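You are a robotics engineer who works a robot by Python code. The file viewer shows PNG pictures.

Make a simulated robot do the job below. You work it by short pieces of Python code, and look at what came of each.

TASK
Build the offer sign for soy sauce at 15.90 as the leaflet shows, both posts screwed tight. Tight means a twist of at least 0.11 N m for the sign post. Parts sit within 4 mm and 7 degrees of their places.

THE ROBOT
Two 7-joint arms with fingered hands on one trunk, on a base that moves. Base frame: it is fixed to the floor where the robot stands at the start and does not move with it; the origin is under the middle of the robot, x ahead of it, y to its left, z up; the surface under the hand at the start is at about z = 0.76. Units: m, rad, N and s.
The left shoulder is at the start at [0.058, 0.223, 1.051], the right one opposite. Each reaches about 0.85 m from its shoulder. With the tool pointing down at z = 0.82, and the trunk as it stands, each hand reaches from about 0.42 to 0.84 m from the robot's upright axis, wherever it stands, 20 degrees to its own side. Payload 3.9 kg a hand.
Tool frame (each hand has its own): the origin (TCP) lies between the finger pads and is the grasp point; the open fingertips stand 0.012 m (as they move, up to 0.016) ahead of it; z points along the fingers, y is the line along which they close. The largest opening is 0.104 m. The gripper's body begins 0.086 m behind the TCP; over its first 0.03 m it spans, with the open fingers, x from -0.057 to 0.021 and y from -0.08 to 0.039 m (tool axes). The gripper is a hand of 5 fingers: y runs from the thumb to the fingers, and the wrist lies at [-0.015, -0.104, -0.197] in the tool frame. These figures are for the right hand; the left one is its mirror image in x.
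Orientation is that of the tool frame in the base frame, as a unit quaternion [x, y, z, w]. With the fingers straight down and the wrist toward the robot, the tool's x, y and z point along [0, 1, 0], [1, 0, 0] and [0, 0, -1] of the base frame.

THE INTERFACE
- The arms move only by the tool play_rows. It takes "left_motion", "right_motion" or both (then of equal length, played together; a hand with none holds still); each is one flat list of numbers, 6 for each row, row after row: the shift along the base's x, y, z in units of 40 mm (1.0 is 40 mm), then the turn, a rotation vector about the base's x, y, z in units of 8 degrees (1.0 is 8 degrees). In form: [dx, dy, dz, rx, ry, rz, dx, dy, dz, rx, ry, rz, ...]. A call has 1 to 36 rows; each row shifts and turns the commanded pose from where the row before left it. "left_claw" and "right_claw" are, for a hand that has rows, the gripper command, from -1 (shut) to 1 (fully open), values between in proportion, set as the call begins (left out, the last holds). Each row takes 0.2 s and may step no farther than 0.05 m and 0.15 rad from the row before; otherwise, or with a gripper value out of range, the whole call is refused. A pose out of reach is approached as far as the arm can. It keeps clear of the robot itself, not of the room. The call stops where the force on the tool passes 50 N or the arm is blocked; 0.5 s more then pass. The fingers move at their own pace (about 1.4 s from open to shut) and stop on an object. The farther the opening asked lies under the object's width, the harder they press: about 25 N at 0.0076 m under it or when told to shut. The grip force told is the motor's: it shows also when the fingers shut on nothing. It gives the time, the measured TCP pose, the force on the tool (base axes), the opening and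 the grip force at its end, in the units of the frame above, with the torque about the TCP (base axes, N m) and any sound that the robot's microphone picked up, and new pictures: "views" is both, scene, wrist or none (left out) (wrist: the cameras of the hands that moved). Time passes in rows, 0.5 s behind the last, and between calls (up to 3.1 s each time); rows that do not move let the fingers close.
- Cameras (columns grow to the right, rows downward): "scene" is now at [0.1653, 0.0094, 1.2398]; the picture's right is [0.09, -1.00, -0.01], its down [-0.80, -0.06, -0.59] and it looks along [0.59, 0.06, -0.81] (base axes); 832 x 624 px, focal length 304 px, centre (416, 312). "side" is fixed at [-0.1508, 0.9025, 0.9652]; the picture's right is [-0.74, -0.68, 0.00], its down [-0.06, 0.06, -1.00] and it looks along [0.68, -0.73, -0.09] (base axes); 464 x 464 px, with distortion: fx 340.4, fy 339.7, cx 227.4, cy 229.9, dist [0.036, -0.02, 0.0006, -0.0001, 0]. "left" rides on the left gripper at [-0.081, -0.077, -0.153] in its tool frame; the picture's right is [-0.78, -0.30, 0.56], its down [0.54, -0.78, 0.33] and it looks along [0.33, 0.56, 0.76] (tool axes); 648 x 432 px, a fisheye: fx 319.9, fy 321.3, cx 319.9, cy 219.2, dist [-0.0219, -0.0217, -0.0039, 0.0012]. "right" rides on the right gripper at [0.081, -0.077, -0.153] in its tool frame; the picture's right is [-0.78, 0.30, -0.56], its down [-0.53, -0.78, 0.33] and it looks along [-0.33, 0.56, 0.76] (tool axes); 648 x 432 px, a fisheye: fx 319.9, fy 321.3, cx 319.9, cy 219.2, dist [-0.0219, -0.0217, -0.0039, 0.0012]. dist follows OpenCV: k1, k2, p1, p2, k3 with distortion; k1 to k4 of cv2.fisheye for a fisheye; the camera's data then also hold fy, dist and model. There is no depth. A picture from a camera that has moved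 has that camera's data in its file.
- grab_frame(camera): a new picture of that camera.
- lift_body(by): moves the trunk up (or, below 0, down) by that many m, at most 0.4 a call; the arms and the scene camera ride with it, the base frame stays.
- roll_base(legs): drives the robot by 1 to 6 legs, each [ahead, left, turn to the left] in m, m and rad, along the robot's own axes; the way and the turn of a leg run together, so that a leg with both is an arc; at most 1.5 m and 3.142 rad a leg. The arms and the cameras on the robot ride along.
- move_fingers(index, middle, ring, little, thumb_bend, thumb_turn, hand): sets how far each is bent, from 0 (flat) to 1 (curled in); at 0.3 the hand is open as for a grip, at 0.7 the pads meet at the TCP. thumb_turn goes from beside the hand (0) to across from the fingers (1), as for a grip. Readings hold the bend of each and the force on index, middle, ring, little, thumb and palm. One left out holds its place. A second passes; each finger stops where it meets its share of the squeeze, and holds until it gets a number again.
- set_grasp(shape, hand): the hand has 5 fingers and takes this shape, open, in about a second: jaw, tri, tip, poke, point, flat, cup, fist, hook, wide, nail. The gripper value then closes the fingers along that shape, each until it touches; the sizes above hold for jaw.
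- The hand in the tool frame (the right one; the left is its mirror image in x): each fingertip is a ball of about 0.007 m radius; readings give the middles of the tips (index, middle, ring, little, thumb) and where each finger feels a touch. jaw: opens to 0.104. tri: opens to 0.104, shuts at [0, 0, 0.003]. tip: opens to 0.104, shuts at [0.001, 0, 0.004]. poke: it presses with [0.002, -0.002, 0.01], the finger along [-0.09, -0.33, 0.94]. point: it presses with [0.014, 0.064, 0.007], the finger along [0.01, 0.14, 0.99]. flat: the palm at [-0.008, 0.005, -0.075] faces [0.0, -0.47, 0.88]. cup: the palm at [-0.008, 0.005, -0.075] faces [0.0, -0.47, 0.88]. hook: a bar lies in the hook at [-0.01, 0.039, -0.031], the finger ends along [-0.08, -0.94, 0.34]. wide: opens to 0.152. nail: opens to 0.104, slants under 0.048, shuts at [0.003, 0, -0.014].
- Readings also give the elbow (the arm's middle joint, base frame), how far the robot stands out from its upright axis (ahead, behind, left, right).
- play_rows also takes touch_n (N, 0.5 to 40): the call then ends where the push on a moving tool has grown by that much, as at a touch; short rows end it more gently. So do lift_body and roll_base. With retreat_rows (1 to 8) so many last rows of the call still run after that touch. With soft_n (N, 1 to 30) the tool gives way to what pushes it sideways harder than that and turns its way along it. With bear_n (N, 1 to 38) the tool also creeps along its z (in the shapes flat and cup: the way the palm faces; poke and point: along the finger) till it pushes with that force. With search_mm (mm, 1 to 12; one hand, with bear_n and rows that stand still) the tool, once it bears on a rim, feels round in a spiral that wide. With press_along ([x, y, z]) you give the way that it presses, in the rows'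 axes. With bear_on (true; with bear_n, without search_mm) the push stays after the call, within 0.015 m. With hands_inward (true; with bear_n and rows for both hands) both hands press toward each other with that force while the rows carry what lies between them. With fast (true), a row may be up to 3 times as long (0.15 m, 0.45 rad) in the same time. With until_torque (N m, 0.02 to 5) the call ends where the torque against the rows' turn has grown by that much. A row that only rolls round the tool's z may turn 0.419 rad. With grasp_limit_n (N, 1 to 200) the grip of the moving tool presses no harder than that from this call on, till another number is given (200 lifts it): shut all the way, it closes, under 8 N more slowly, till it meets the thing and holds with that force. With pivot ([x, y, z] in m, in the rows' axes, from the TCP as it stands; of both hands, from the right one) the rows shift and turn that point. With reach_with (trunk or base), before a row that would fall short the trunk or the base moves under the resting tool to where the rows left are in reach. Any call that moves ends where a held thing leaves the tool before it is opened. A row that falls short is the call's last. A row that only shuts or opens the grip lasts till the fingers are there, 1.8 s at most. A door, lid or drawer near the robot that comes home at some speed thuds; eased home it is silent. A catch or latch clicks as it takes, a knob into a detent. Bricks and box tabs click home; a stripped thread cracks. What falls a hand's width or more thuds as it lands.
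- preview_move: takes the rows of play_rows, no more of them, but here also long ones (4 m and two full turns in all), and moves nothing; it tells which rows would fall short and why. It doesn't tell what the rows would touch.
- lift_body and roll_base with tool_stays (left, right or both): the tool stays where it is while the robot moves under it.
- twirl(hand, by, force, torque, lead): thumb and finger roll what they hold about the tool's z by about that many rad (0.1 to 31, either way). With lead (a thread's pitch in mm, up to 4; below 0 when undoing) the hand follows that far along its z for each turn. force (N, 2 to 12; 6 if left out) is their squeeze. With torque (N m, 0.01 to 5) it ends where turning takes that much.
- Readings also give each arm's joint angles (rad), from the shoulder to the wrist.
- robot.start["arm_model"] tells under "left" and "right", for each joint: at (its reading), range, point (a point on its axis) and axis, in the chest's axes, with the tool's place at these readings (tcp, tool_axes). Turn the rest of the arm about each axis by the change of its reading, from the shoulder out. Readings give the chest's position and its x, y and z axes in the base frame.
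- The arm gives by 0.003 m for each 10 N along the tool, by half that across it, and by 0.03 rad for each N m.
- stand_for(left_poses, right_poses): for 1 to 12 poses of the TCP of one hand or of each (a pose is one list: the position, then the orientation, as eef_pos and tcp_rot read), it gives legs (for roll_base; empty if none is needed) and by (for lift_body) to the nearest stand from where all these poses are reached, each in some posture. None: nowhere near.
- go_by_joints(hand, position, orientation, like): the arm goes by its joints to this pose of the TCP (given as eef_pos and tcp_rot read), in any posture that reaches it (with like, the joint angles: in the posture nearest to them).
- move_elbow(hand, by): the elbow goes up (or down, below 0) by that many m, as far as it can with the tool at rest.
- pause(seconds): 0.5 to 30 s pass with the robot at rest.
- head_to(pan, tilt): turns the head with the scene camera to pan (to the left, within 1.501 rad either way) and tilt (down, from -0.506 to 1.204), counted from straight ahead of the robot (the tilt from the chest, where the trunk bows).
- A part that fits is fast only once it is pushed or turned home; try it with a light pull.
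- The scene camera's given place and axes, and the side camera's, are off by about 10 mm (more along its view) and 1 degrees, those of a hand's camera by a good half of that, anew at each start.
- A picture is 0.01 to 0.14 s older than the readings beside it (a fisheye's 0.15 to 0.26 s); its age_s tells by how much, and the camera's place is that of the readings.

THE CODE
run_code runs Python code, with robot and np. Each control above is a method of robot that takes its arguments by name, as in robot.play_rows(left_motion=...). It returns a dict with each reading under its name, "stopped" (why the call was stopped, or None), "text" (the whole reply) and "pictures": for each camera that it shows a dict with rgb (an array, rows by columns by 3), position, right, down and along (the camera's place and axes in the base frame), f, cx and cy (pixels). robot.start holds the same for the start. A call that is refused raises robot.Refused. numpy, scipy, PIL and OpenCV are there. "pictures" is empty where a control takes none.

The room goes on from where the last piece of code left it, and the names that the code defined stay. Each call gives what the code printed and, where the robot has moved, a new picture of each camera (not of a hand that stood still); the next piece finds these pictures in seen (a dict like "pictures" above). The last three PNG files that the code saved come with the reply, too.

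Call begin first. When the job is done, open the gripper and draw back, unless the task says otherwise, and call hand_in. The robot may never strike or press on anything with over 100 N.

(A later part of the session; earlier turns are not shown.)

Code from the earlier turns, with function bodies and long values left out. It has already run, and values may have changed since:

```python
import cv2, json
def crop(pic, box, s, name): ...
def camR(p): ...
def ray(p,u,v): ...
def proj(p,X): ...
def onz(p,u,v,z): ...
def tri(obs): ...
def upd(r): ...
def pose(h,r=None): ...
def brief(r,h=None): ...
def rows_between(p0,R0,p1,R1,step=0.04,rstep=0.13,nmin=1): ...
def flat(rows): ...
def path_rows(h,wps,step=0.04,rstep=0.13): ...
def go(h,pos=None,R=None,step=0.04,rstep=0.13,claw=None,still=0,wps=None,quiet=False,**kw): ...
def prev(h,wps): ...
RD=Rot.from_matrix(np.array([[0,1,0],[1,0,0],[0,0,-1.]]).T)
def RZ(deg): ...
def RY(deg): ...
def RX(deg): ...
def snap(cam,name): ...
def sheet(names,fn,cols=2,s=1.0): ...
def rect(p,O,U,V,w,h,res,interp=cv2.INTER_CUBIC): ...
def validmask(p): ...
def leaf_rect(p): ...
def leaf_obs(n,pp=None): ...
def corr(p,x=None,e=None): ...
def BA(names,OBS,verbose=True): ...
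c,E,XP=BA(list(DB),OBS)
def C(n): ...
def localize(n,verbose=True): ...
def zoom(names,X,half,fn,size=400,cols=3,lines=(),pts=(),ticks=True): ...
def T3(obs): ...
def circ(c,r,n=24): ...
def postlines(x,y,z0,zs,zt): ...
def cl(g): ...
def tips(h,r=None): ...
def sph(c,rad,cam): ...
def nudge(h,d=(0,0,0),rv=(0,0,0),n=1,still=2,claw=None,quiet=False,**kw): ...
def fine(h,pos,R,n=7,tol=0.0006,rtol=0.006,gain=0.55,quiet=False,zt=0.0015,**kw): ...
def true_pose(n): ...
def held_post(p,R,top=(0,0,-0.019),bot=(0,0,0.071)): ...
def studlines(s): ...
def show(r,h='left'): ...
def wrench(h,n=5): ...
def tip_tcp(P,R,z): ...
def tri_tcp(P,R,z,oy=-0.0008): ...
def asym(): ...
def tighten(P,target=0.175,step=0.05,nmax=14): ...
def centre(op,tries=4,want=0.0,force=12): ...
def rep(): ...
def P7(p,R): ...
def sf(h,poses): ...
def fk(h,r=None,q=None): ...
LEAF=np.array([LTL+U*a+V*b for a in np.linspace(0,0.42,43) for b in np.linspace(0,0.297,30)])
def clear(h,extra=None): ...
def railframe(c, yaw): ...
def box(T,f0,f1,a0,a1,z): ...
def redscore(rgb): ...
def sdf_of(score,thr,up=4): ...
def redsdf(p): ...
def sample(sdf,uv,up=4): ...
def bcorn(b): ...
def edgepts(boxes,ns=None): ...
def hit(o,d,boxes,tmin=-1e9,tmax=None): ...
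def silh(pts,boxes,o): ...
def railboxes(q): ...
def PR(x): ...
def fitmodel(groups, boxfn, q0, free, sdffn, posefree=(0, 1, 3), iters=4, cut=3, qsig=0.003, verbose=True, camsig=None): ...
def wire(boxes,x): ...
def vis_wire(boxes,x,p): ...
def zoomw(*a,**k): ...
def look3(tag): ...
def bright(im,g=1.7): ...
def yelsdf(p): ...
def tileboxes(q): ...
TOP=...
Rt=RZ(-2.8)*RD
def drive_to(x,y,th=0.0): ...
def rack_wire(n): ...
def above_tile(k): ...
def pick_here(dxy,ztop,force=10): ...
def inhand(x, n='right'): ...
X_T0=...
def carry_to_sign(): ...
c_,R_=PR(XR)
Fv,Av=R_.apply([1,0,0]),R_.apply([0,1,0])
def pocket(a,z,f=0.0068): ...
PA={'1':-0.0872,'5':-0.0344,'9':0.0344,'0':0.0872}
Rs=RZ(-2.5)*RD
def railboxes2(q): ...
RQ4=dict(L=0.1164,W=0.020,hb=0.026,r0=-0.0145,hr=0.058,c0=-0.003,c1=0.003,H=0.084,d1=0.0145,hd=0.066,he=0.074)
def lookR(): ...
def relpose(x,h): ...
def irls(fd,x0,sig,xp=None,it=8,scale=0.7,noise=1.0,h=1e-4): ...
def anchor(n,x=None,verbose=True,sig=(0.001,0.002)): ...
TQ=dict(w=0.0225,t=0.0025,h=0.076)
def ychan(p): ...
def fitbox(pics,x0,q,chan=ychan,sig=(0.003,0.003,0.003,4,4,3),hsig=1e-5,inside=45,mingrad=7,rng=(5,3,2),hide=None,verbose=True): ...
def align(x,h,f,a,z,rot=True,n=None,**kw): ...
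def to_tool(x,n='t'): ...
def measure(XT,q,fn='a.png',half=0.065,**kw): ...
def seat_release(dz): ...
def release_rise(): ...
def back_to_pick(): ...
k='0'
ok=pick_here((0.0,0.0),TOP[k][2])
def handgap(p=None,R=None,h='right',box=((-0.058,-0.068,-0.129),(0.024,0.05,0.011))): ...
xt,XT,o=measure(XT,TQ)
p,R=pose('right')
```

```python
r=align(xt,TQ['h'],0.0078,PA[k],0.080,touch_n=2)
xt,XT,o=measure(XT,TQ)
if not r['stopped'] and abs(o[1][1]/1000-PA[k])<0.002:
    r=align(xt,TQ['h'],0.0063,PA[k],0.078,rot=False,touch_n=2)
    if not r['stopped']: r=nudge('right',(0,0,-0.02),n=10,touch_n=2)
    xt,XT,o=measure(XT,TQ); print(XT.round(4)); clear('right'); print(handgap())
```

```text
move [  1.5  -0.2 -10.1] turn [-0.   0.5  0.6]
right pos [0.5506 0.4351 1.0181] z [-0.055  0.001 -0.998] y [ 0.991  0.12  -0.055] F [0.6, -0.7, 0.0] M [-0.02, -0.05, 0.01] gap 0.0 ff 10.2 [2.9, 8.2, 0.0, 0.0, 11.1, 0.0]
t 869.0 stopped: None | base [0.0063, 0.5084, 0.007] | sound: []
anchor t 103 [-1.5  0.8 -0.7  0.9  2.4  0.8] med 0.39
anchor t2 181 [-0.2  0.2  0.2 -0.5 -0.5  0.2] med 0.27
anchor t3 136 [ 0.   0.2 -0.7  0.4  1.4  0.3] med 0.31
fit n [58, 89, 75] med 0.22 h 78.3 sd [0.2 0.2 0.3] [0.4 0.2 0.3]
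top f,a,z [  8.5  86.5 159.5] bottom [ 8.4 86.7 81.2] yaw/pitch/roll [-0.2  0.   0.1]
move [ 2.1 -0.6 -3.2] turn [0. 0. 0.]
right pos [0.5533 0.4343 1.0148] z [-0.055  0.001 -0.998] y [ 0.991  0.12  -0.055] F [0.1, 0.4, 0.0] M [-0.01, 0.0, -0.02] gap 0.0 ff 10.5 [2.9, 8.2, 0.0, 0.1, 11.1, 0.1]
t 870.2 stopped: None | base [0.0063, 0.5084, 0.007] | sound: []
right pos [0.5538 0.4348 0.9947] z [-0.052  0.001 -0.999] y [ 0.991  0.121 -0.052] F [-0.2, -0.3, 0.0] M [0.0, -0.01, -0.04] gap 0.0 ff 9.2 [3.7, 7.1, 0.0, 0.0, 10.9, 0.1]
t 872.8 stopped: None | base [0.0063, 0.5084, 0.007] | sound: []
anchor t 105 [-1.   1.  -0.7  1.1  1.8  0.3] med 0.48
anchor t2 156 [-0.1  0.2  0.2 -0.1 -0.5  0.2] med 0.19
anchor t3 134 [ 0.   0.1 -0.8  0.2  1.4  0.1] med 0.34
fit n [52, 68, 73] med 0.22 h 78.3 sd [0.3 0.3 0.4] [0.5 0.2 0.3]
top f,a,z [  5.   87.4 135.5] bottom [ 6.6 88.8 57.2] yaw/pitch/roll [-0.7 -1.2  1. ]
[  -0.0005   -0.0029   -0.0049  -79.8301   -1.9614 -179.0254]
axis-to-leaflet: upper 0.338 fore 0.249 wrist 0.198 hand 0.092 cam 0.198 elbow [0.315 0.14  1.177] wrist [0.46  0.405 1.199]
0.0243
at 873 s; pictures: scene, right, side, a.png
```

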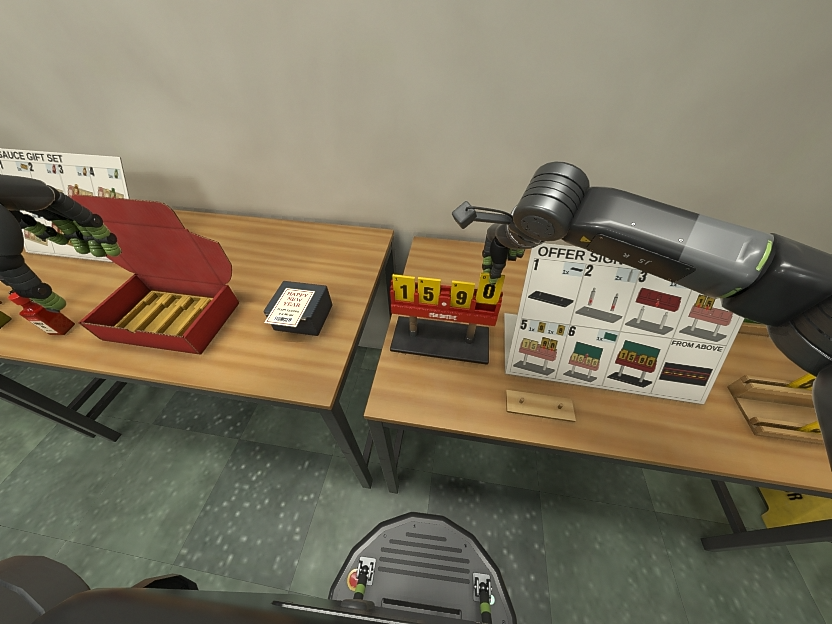

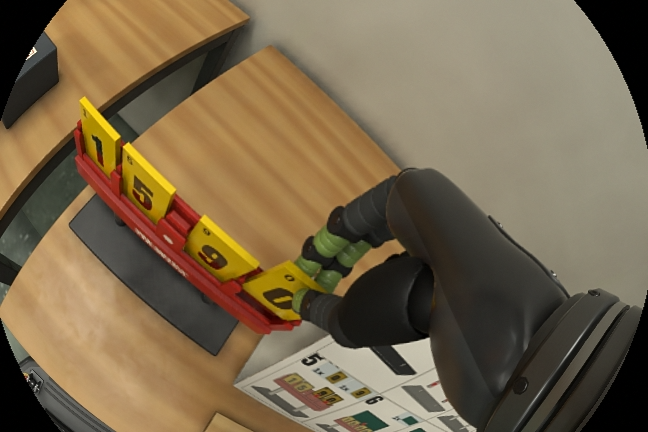

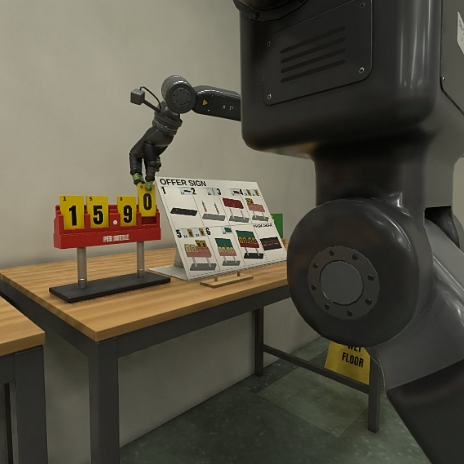

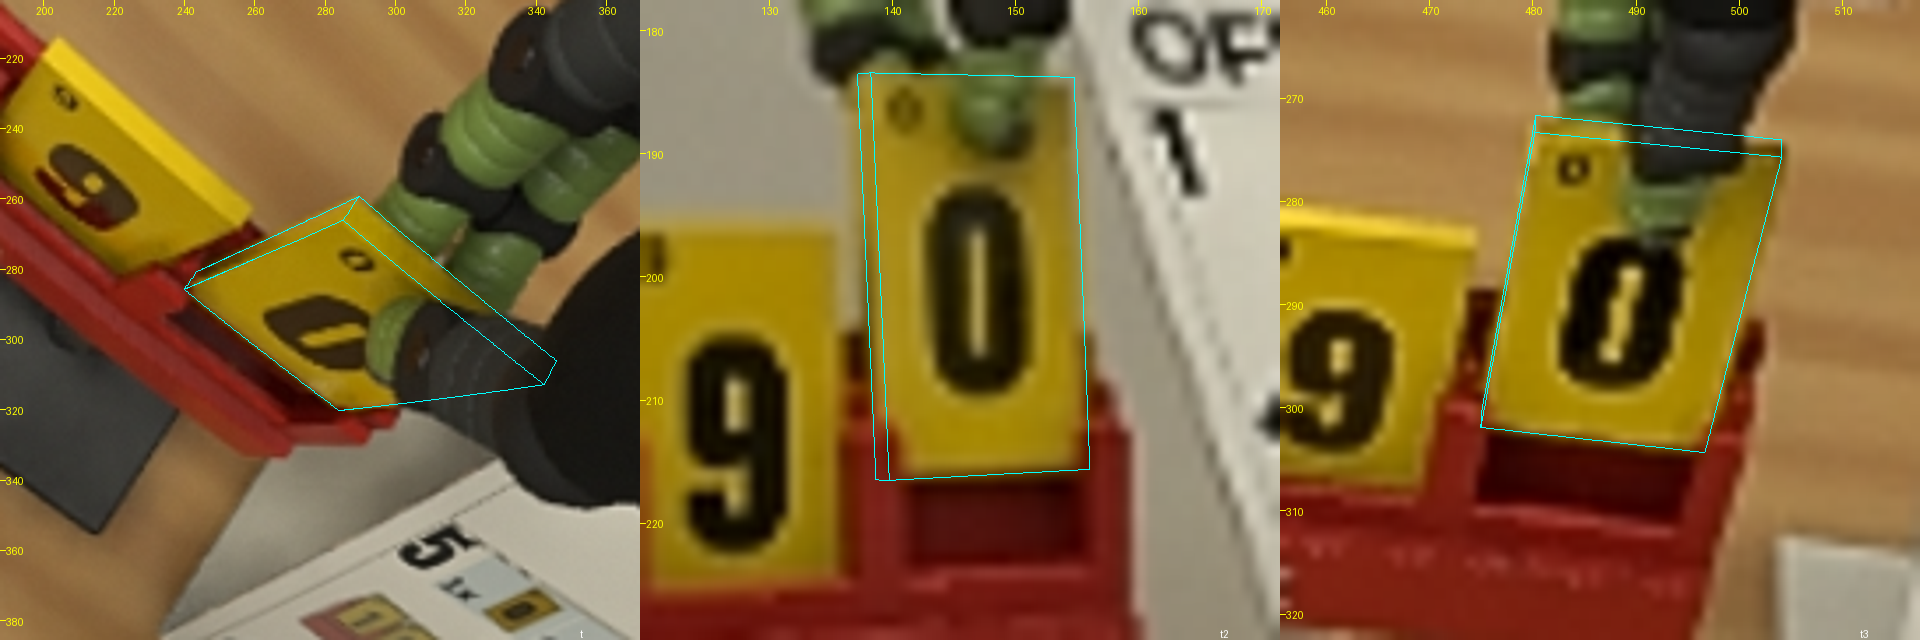

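```python
r=nudge('right',(-0.001,0.0005,-0.004),n=2,still=0,touch_n=2)
r=seat_release(0.032)
xt,XT,o=measure(XT,TQ); print(XT.round(4)); clear('right'); print(handgap())
```

```text
right pos [0.5523 0.4341 0.9899] z [-0.054 -0.    -0.999] y [ 0.992  0.119 -0.053] F [0.3, 0.4, 0.2] M [0.01, 0.0, -0.05] gap 0.0 ff 9.8 [3.7, 7.1, 0.0, 0.0, 10.8, 0.1]
t 873.6 stopped: None | base [0.0063, 0.5084, 0.007] | sound: []
right pos [0.5522 0.4352 0.9658] z [-0.054 -0.    -0.999] y [ 0.992  0.119 -0.053] F [-0.8, -0.1, -0.6] M [0.0, 0.0, -0.01] gap 0.0 ff 9.7 [3.5, 7.3, 0.0, 0.0, 10.8, 0.0]
t 877.0 stopped: stopped in row 15 (right hand): the force on the tool changed by as much as was asked; the commanded pose now lies on the row's line, as far along as the tool got | base [0.0063, 0.5084, 0.007] | sound: []
tcp above rail base 102.5
anchor t 109 [-1.1  0.8  0.1  0.8  1.9  0.7] med 0.51
anchor t2 154 [-0.1  0.2  0.2 -0.  -0.5  0.2] med 0.18
anchor t3 136 [ 0.   0.1 -0.8  0.3  1.4  0.2] med 0.36
fit n [42, 39, 39] med 0.21 h 78.3 sd [0.3 0.3 0.5] [0.6 0.2 0.5]
top f,a,z [  7.7  87.4 107.8] bottom [ 5.7 89.4 29.5] yaw/pitch/roll [0.1 1.5 1.4]
[  -0.0006   -0.004    -0.0052  -80.7659   -4.6461 -178.6644]
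axis-to-leaflet: upper 0.331 fore 0.231 wrist 0.182 hand 0.085 cam 0.182 elbow [0.314 0.14  1.163] wrist [0.459 0.406 1.171]
0.0219
at 877 s; pictures: scene, right, side, a.png
```

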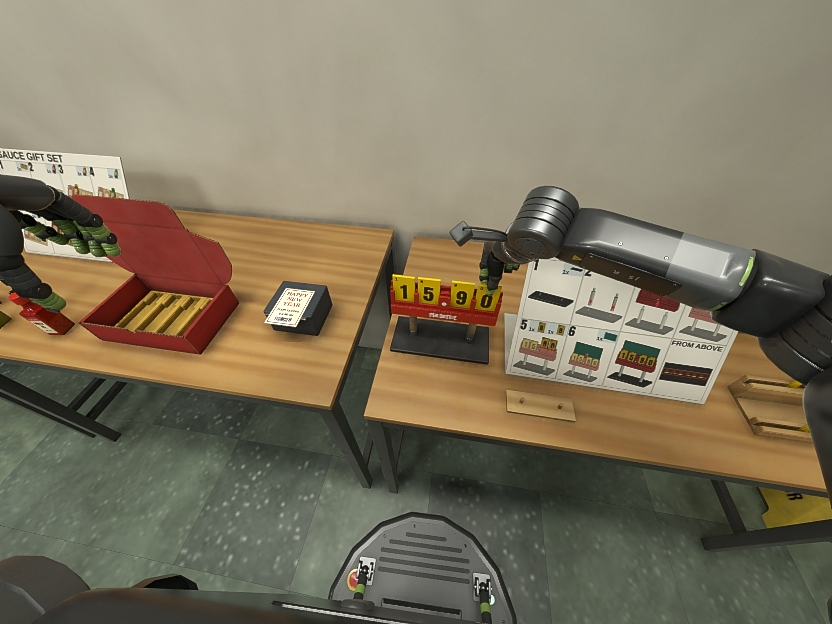

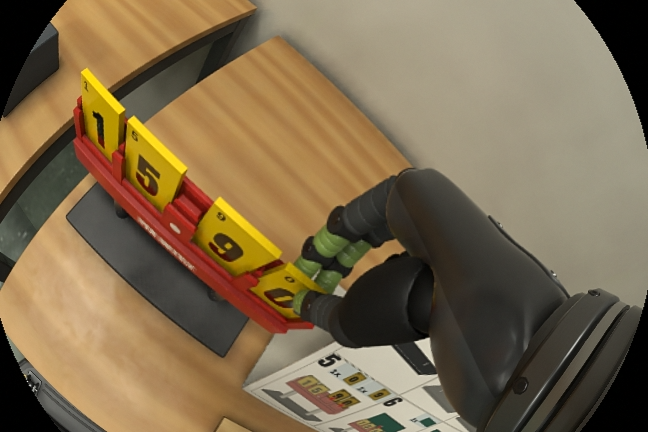

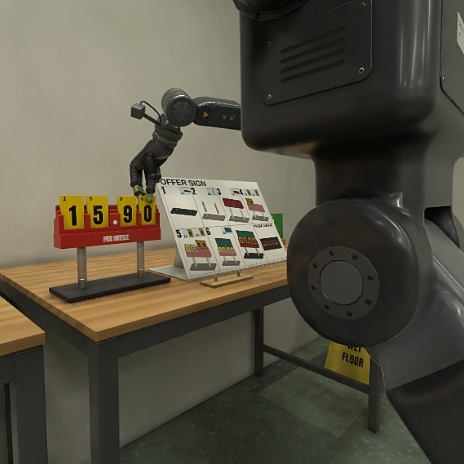

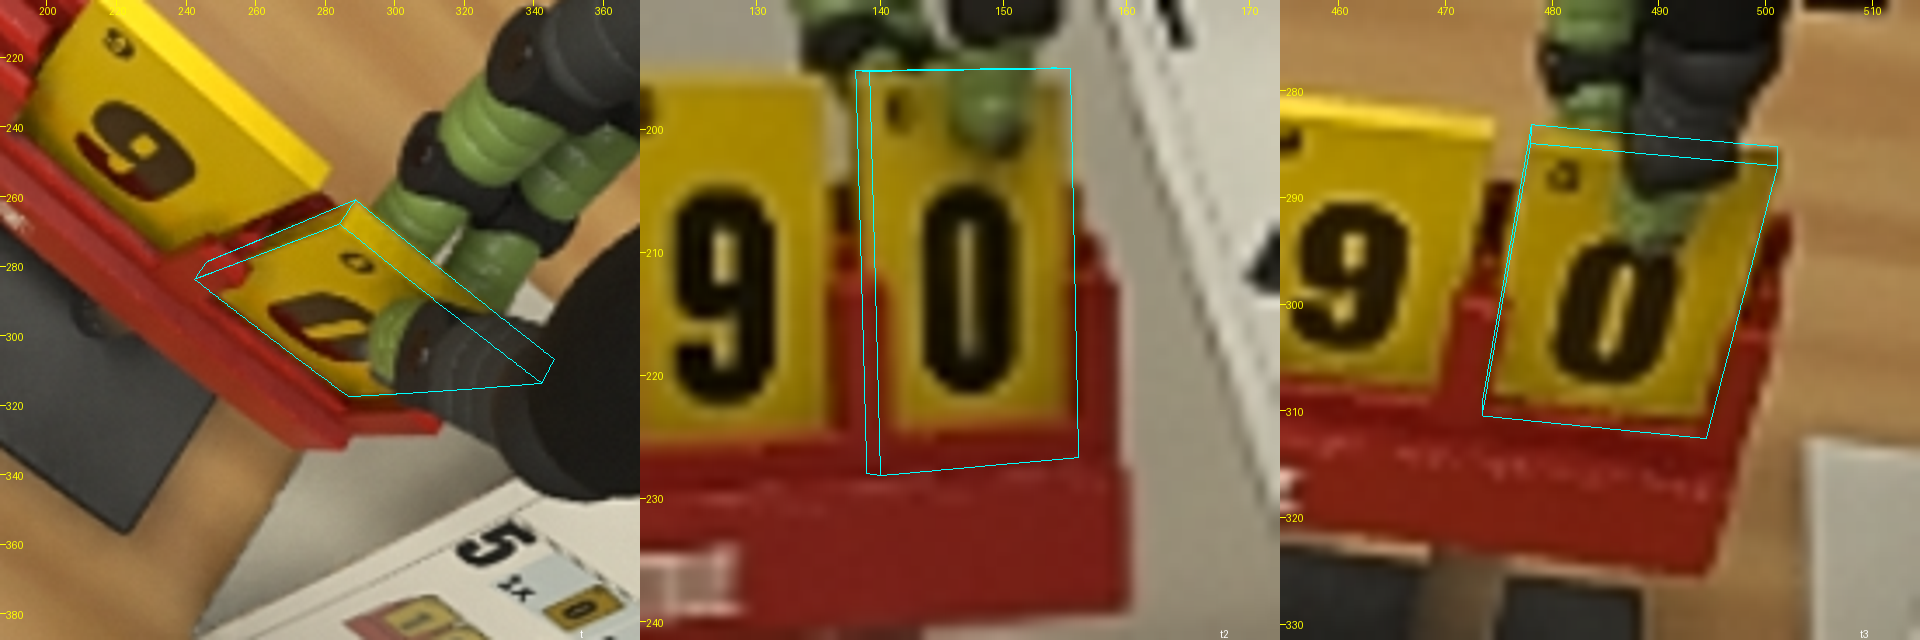

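```python
r=release_rise()
r=go('right',pocket(0.06,0.20,0.0),Rs,step=0.02,still=3)
lookR(); zoomw(['t','t2','t3'],pocket(0.0,0.07),0.14,'b.png',[],size=640,cols=3)
```

```text
right pos [0.5521 0.4352 0.9659] z [-0.054 -0.    -0.999] y [ 0.992  0.119 -0.053] F [-0.5, 0.2, -0.5] M [0.01, -0.04, 0.0] gap 0.0208 ff 0.0 [0.0, 0.1, 0.0, 0.1, 0.0, 0.0]
t 879.0 stopped: None | base [0.0063, 0.5084, 0.007] | sound: []
right pos [0.5511 0.4335 1.0389] z [-0.054 -0.    -0.999] y [ 0.992  0.119 -0.053] F [0.3, 0.0, 0.3] M [0.03, -0.02, -0.02] gap 0.0208 ff 0.0 [0.0, 0.1, 0.0, 0.1, 0.0, 0.0]
t 882.4 stopped: None | base [0.0063, 0.5084, 0.007] | sound: []
right pos [0.5564 0.4637 1.0628] z [ 0.     0.003 -1.   ] y [ 0.999 -0.037 -0.   ] F [-0.1, -0.2, 0.4] M [0.02, 0.01, 0.01] gap 0.0208 ff 0.0 [0.0, 0.0, 0.0, 0.1, 0.0, 0.0]
t 883.7 stopped: None | base [0.0063, 0.5084, 0.007] | sound: []
anchor t 156 [ 0.1 -0.3  1.  -0.3  0.8 -0.5] med 0.54
anchor t2 153 [-0.1  0.2  0.2 -0.1 -0.5  0.3] med 0.16
anchor t3 137 [-0.   0.2 -0.7  0.5  1.4  0.4] med 0.31
at 884 s; pictures: scene, right, side, b.png
```

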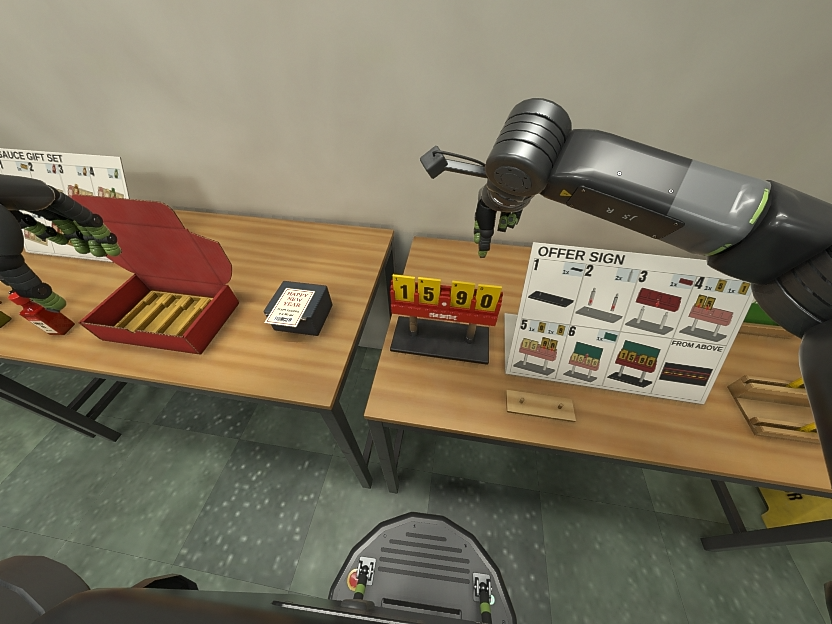

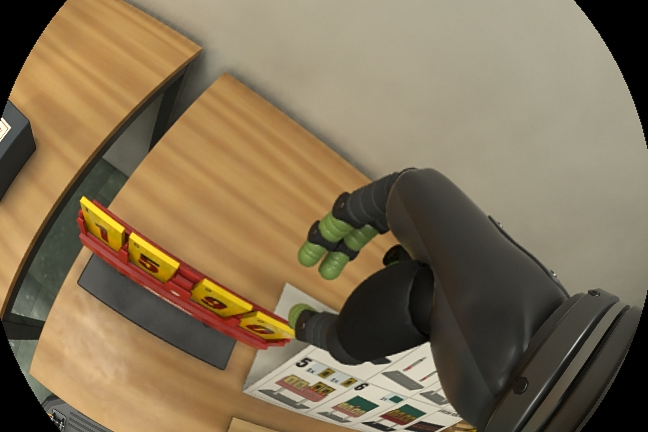

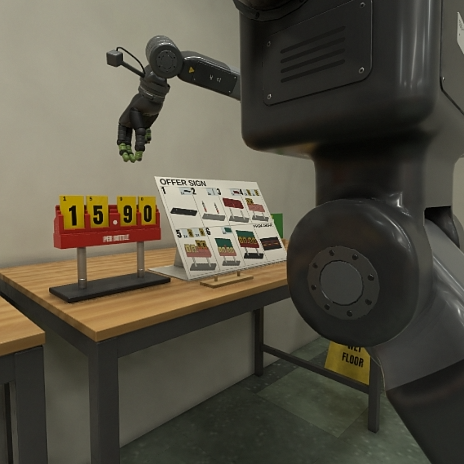

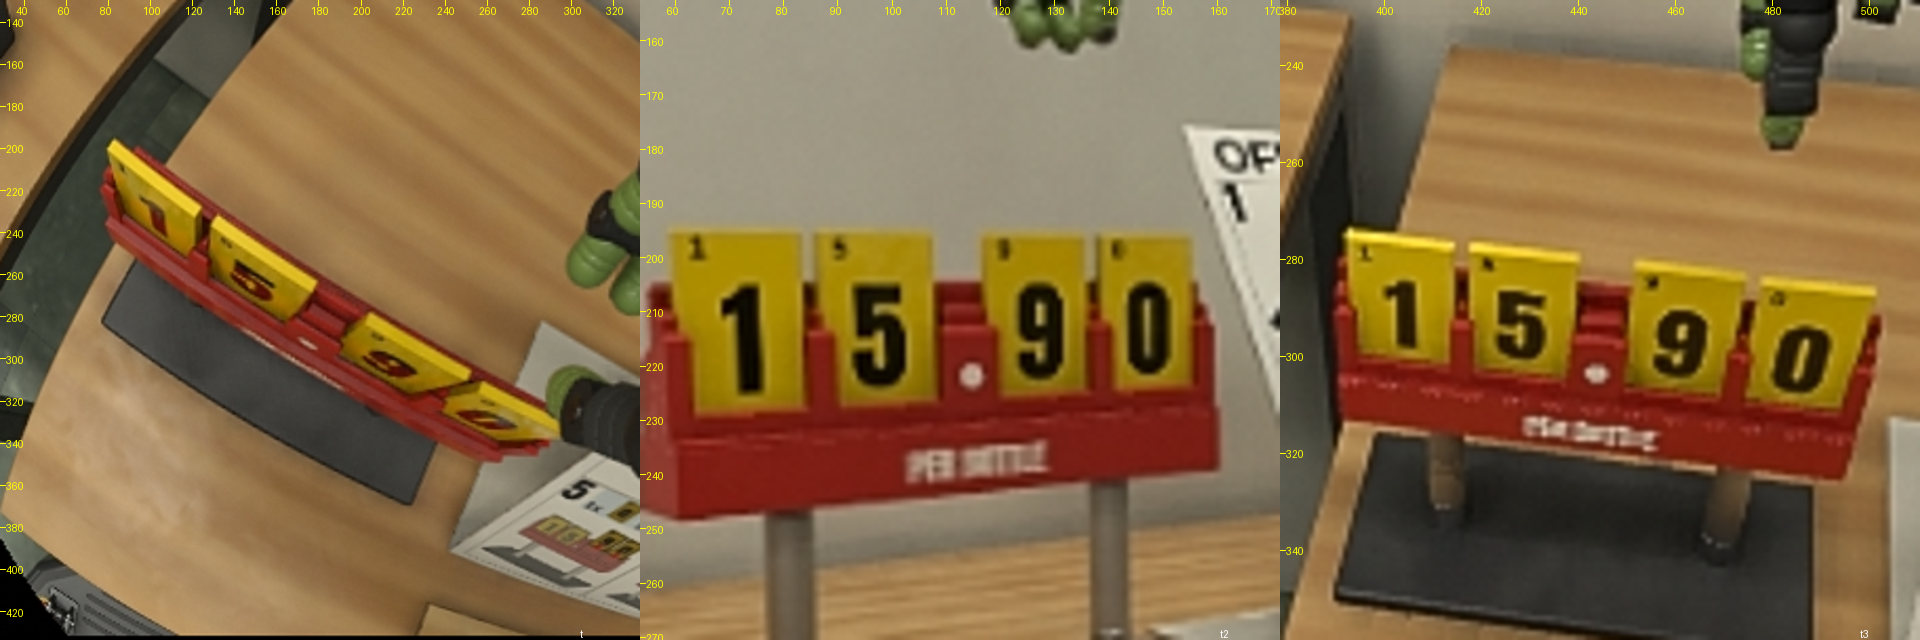

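```python
print(RQ4)
print(prev('right',[([0.65,0.50,1.06],Rs),([0.69,0.52,1.06],Rs)])['text'][:300])
r=go('right',[0.65,0.50,1.06],Rs,step=0.025,still=3); clear('right'); print(handgap())
snap('right','s1'); E.pop('s1',None); anchor('s1')
zoomw(['s1'],pocket(0.0,0.06,-0.006),0.14,'b.png',[],size=1400,cols=1)
```

```text
{'L': 0.1164, 'W': 0.02, 'hb': 0.026, 'r0': -0.0145, 'hr': 0.058, 'c0': -0.003, 'c1': 0.003, 'H': 0.084, 'd1': 0.0145, 'hd': 0.066, 'he': 0.074}
every row is in reach
right fingertips at the last pose, as now bent (base frame): [[0.709, 0.527, 1.055], [0.708, 0.51, 1.055], [0.683, 0.494, 1.115], [0.681, 0.483, 1.121], [0.672, 0.52, 1.056]]
every row is in reach
right fingertips at the last pose, as now bent (base frame): [[0.709, 0.527, 1.055], [0.708, 0.51, 1.055], [0.683, 0.494, 1.115], [0.681, 0.483, 1.121], [0.672, 0.52, 1.056]]
right pos [0.6501 0.4988 1.0589] z [ 0.001 -0.001 -1.   ] y [ 0.999 -0.048  0.001] F [0.3, 0.4, 0.8] M [0.02, 0.02, 0.0] gap 0.0208 ff 0.2 [0.0, 0.0, 0.1, 0.0, 0.0, 0.0]
t 885.4 stopped: None | base [0.0063, 0.5084, 0.007] | sound: []
axis-to-leaflet: upper 0.336 fore 0.272 wrist 0.237 hand 0.148 cam 0.237 elbow [0.348 0.26  1.215] wrist [0.543 0.488 1.257]
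0.0888
anchor s1 159 [-0.4  1.1  0.2  1.4  0.4 -0. ] med 0.39
at 885 s; pictures: scene, right, side, b.png
```

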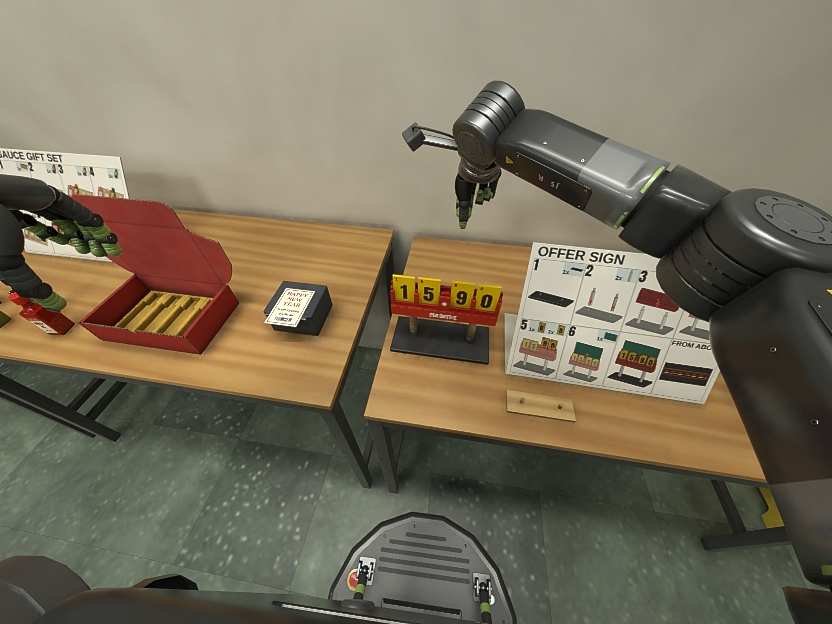

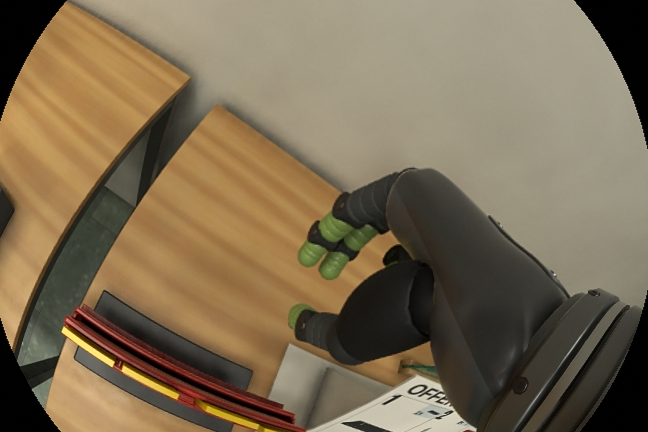

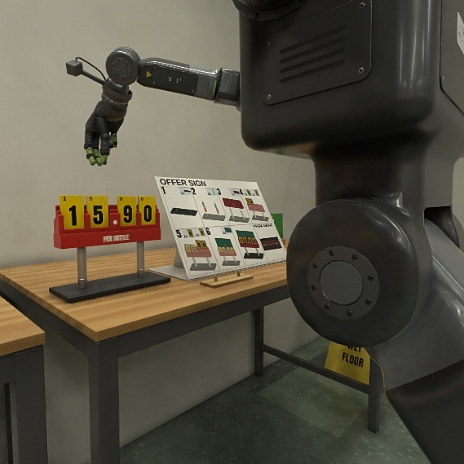

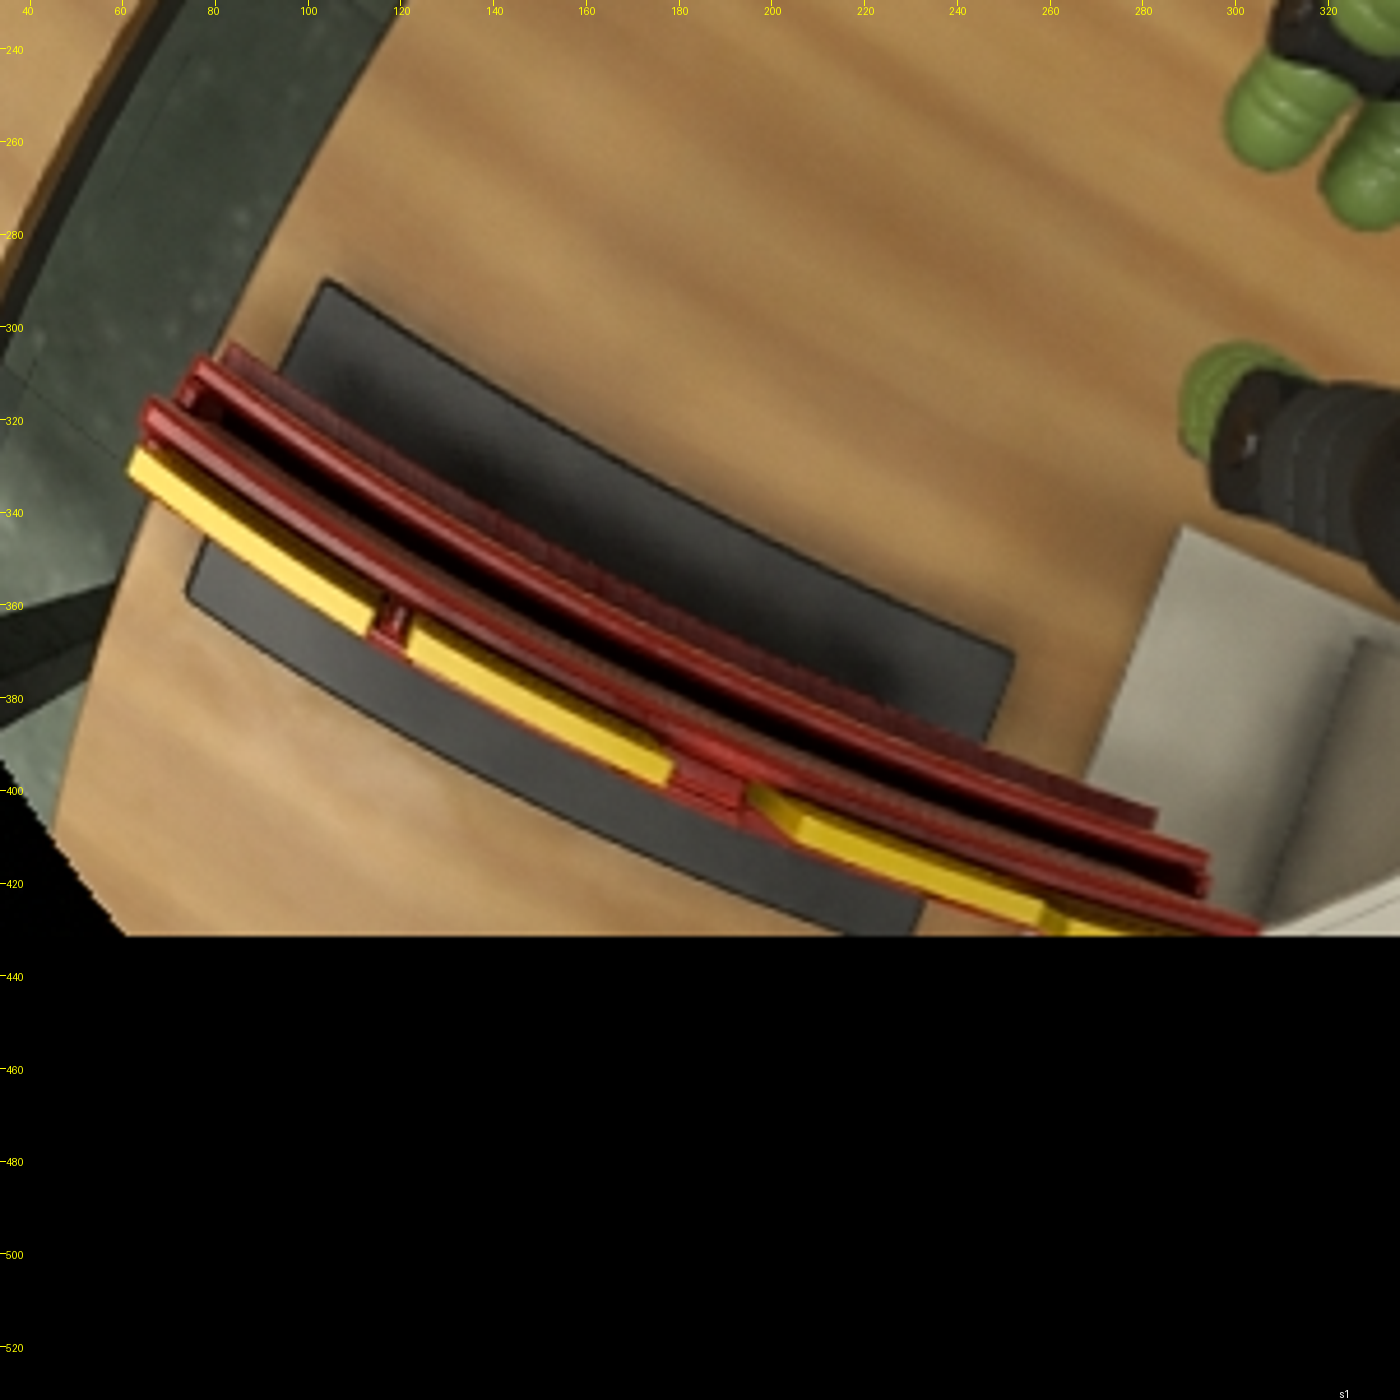

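```python
r=go('right',[0.645,0.47,1.06],RZ(-2.5)*RY(12)*RD,step=0.025,still=3); clear('right'); print(handgap())
snap('right','s2'); E.pop('s2',None); anchor('s2')
def railrect(n,z,fr=(-0.03,0.03),ar=(-0.125,0.125),s=7500):
    F=np.arange(fr[0],fr[1],1/s); A=np.arange(ar[0],ar[1],1/s); ff,aa=np.meshgrid(F,A,indexing='ij')
    X=c_+ff[...,None]*Fv+aa[...,None]*Av+[0,0,z]
    p=C(n); uv=proj(p,X.reshape(-1,3)).reshape(*ff.shape,2).astype(np.float32)
    im=cv2.remap(np.ascontiguousarray(p['rgb']),uv[...,0],uv[...,1],cv2.INTER_CUBIC)
    im=np.clip(255*(im/255.)**0.7,0,255).astype(np.uint8).copy()
    for a in np.arange(-0.12,0.1201,0.01):
        u=int((a-ar[0])*s); cv2.line(im,(u,0),(u,10),(255,255,0),1); cv2.putText(im,'%d'%round(a*1000),(u-12,24),0,0.4,(255,255,0),1)
    for f in np.arange(-0.025,0.0251,0.005):
        v=int((f-fr[0])*s); cv2.line(im,(0,v),(12,v),(0,255,255),1); cv2.putText(im,'%d'%round(f*1000),(14,v+4),0,0.4,(0,255,255),1)
        for u in range(200,im.shape[1],200): cv2.line(im,(u,v),(u+5,v),(0,255,255),1)
    return im
from PIL import Image
Image.fromarray(np.vstack([railrect('s1',0.058),railrect('s2',0.058)])).save('b.png')
print([R_.inv().apply(C(n)['position']-c_).round(3) for n in ('s1','s2')])
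```

```text
right pos [0.6471 0.4708 1.0595] z [-0.212  0.006 -0.977] y [ 0.976 -0.039 -0.212] F [0.5, 1.1, -0.6] M [0.01, 0.03, 0.02] gap 0.0208 ff 0.1 [0.0, 0.0, 0.0, 0.0, 0.0, 0.0]
t 886.6 stopped: None | base [0.0063, 0.5084, 0.007] | sound: []
axis-to-leaflet: upper 0.339 fore 0.267 wrist 0.228 hand 0.121 cam 0.228 elbow [0.348 0.274 1.22 ] wrist [0.583 0.457 1.276]
0.0634
anchor s2 120 [-0.1  1.6  0.4  2.1  0.  -0.3] med 0.54
[array([-0.021, -0.063,  0.351]), array([-0.052, -0.035,  0.364])]
at 887 s; pictures: scene, right, side, b.png
```

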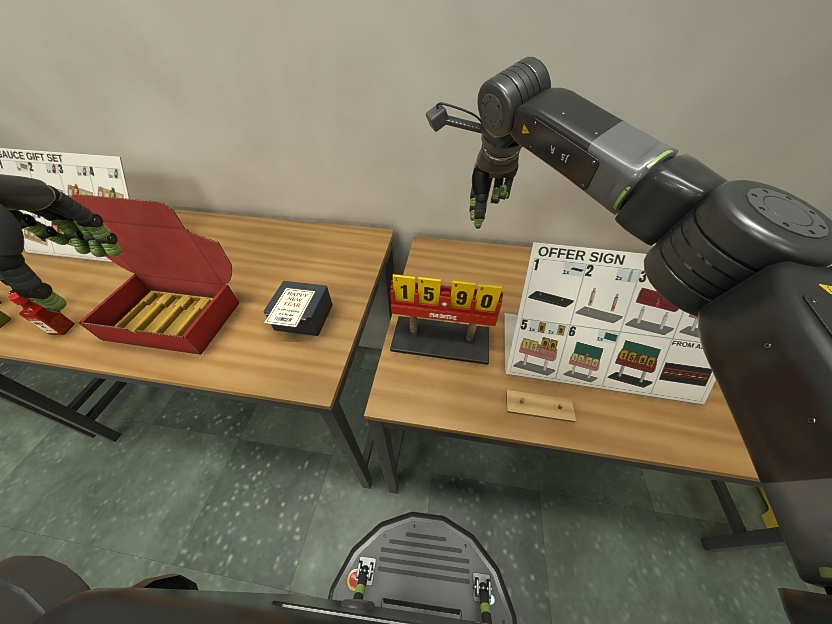

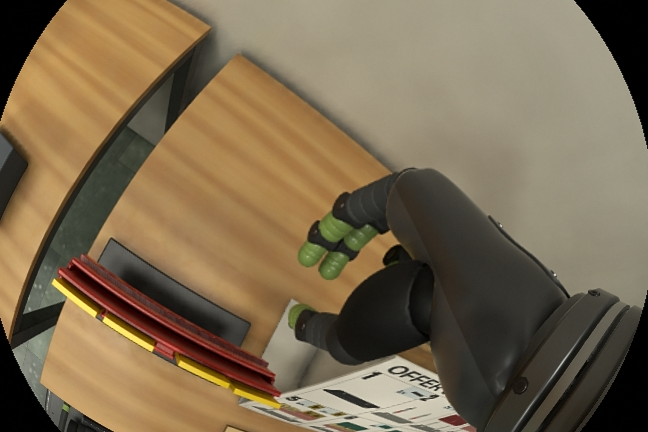

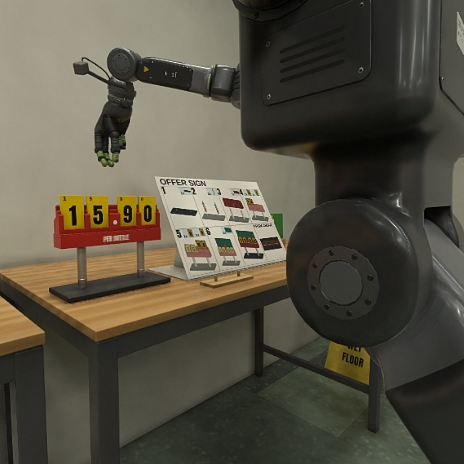

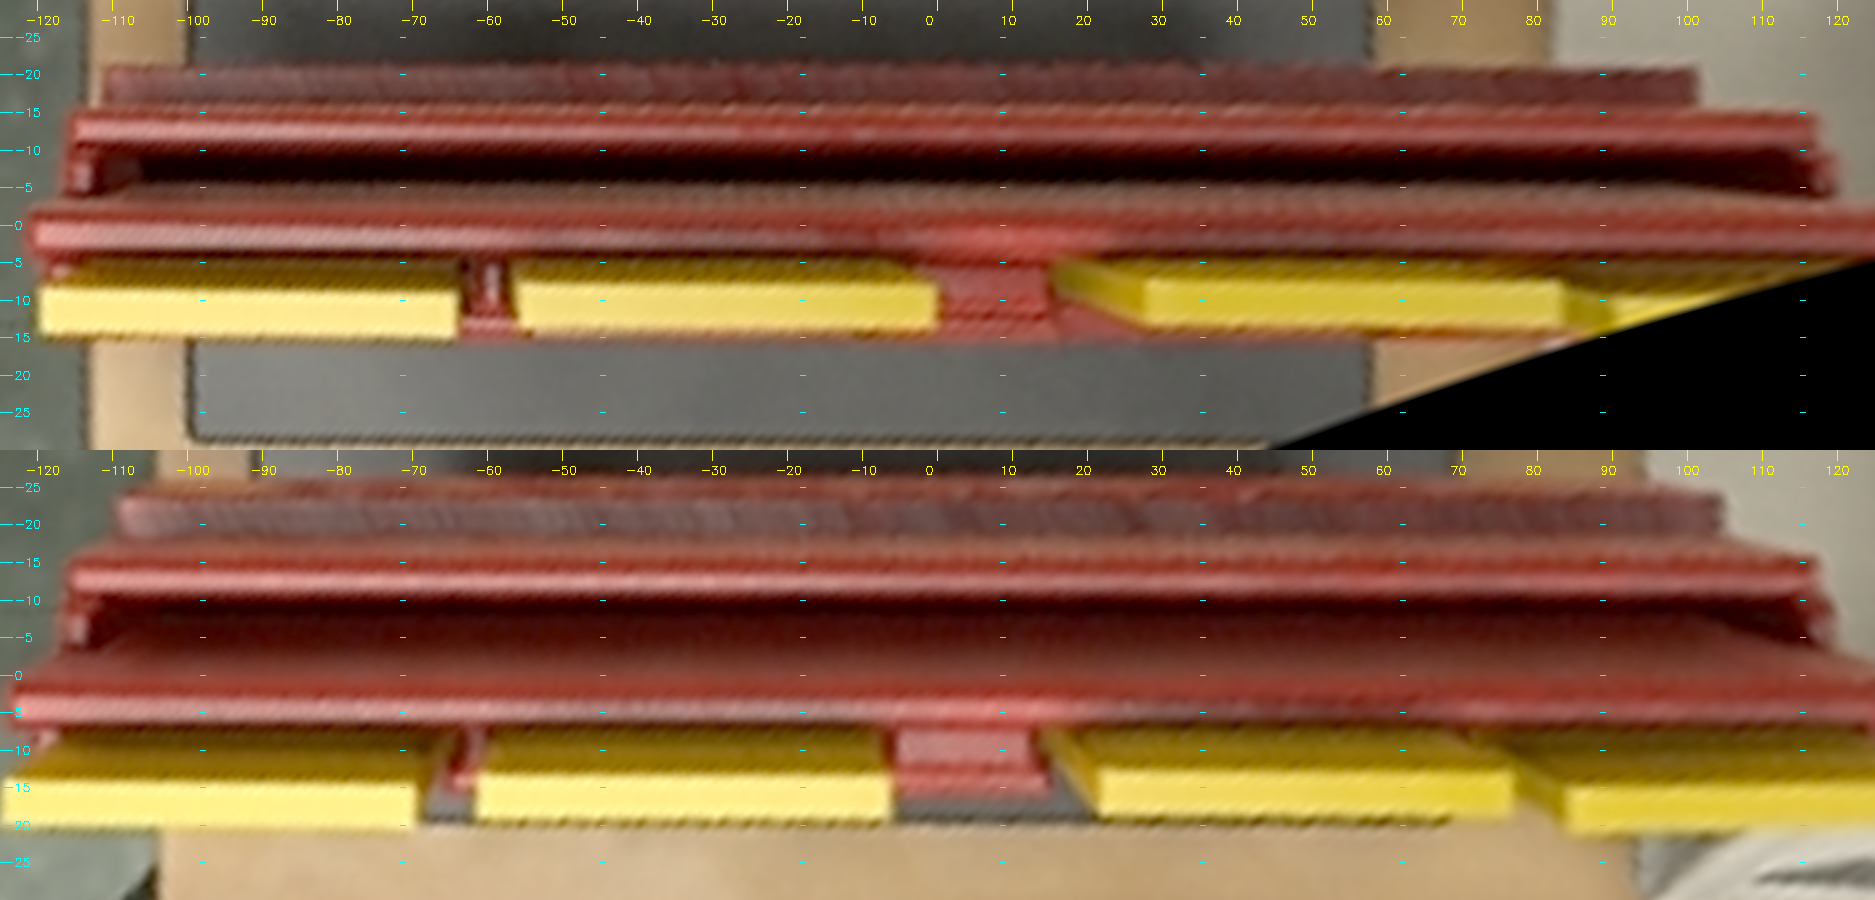

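```python
Rc=RZ(-2.8)*RY(12)*RD
r=go('right',wps=[([0.58,0.47,1.11],Rs),([0.48,0.38,1.13],Rt)],step=0.03); clear('right')
r=drive_to(0.05,0.12)
r=upd(robot.head_to(pan=-0.2,tilt=0.7)); brief(r,'right')
print(prev('right',[([0.60,-0.02,1.13],Rc),([0.689,-0.013,1.10],Rc),([0.689,-0.013,0.895],Rc),([0.689,-0.013,1.20],Rc)])['text'][:200])
r=go('right',wps=[([0.60,-0.04,1.13],Rc),([0.66,-0.06,1.09],Rc)],step=0.03,still=3); clear('right'); print(handgap())
snap('right','k1'); E.pop('k1',None); localize('k1')
```

```text
right pos [0.4772 0.3775 1.1309] z [ 0.     0.003 -1.   ] y [ 0.999 -0.045 -0.   ] F [-0.3, 0.4, -0.4] M [-0.03, -0.02, 0.02] gap 0.0208 ff 0.0 [0.0, 0.1, 0.1, 0.0, 0.1, 0.0]
t 888.7 stopped: None | base [0.0063, 0.5084, 0.007] | sound: []
axis-to-leaflet: upper 0.398 fore 0.395 wrist 0.346 hand 0.188 cam 0.346 elbow [0.279 0.09  1.239] wrist [0.37  0.365 1.328]
base [0.0463, 0.1223, 0.008] None
right pos [ 0.5216 -0.0091  1.1306] z [-0.001  0.001 -1.   ] y [ 0.999 -0.04  -0.001] F [-0.6, -0.6, 0.1] M [0.03, 0.03, -0.01] gap 0.0208 ff 0.0 [0.0, 0.0, 0.0, 0.0, 0.0, 0.0]
t 893.1 stopped: None | base [0.0462, 0.1224, 0.008] | sound: []
every row is in reach
right fingertips at the last pose, as now bent (base frame): [[0.707, -0.005, 1.192], [0.706, -0.022, 1.192], [0.693, -0.038, 1.255], [0.693, -0.049, 1.261], [0.671, -0.012, 1.2]]
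every row is in reach
right fingertips at the last pose, as now bent (base frame): [[0.707, -0.005, 1.192], [0.706, -0.022, 1.192], [0.693, -0.038, 1.255], [0.693, -0.049, 1.261], [0.671, -0.012, 1.2]
right pos [ 0.6611 -0.0593  1.0891] z [-0.209  0.012 -0.978] y [ 0.977 -0.048 -0.21 ] F [-0.1, -0.8, -0.4] M [0.01, 0.0, 0.02] gap 0.0208 ff 0.0 [0.0, 0.0, 0.0, 0.0, 0.0, 0.0]
t 894.9 stopped: None | base [0.0462, 0.1224, 0.008] | sound: []
axis-to-leaflet: upper 0.363 fore 0.275 wrist 0.234 hand 0.088 cam 0.233 elbow [ 0.36  -0.243  1.222] wrist [ 0.597 -0.073  1.305]
0.0662
k1 39 e [0.4 0.3 0.6 0.7 2.1 1.1] rms 0.11
at 895 s; pictures: scene, right, left, side
```

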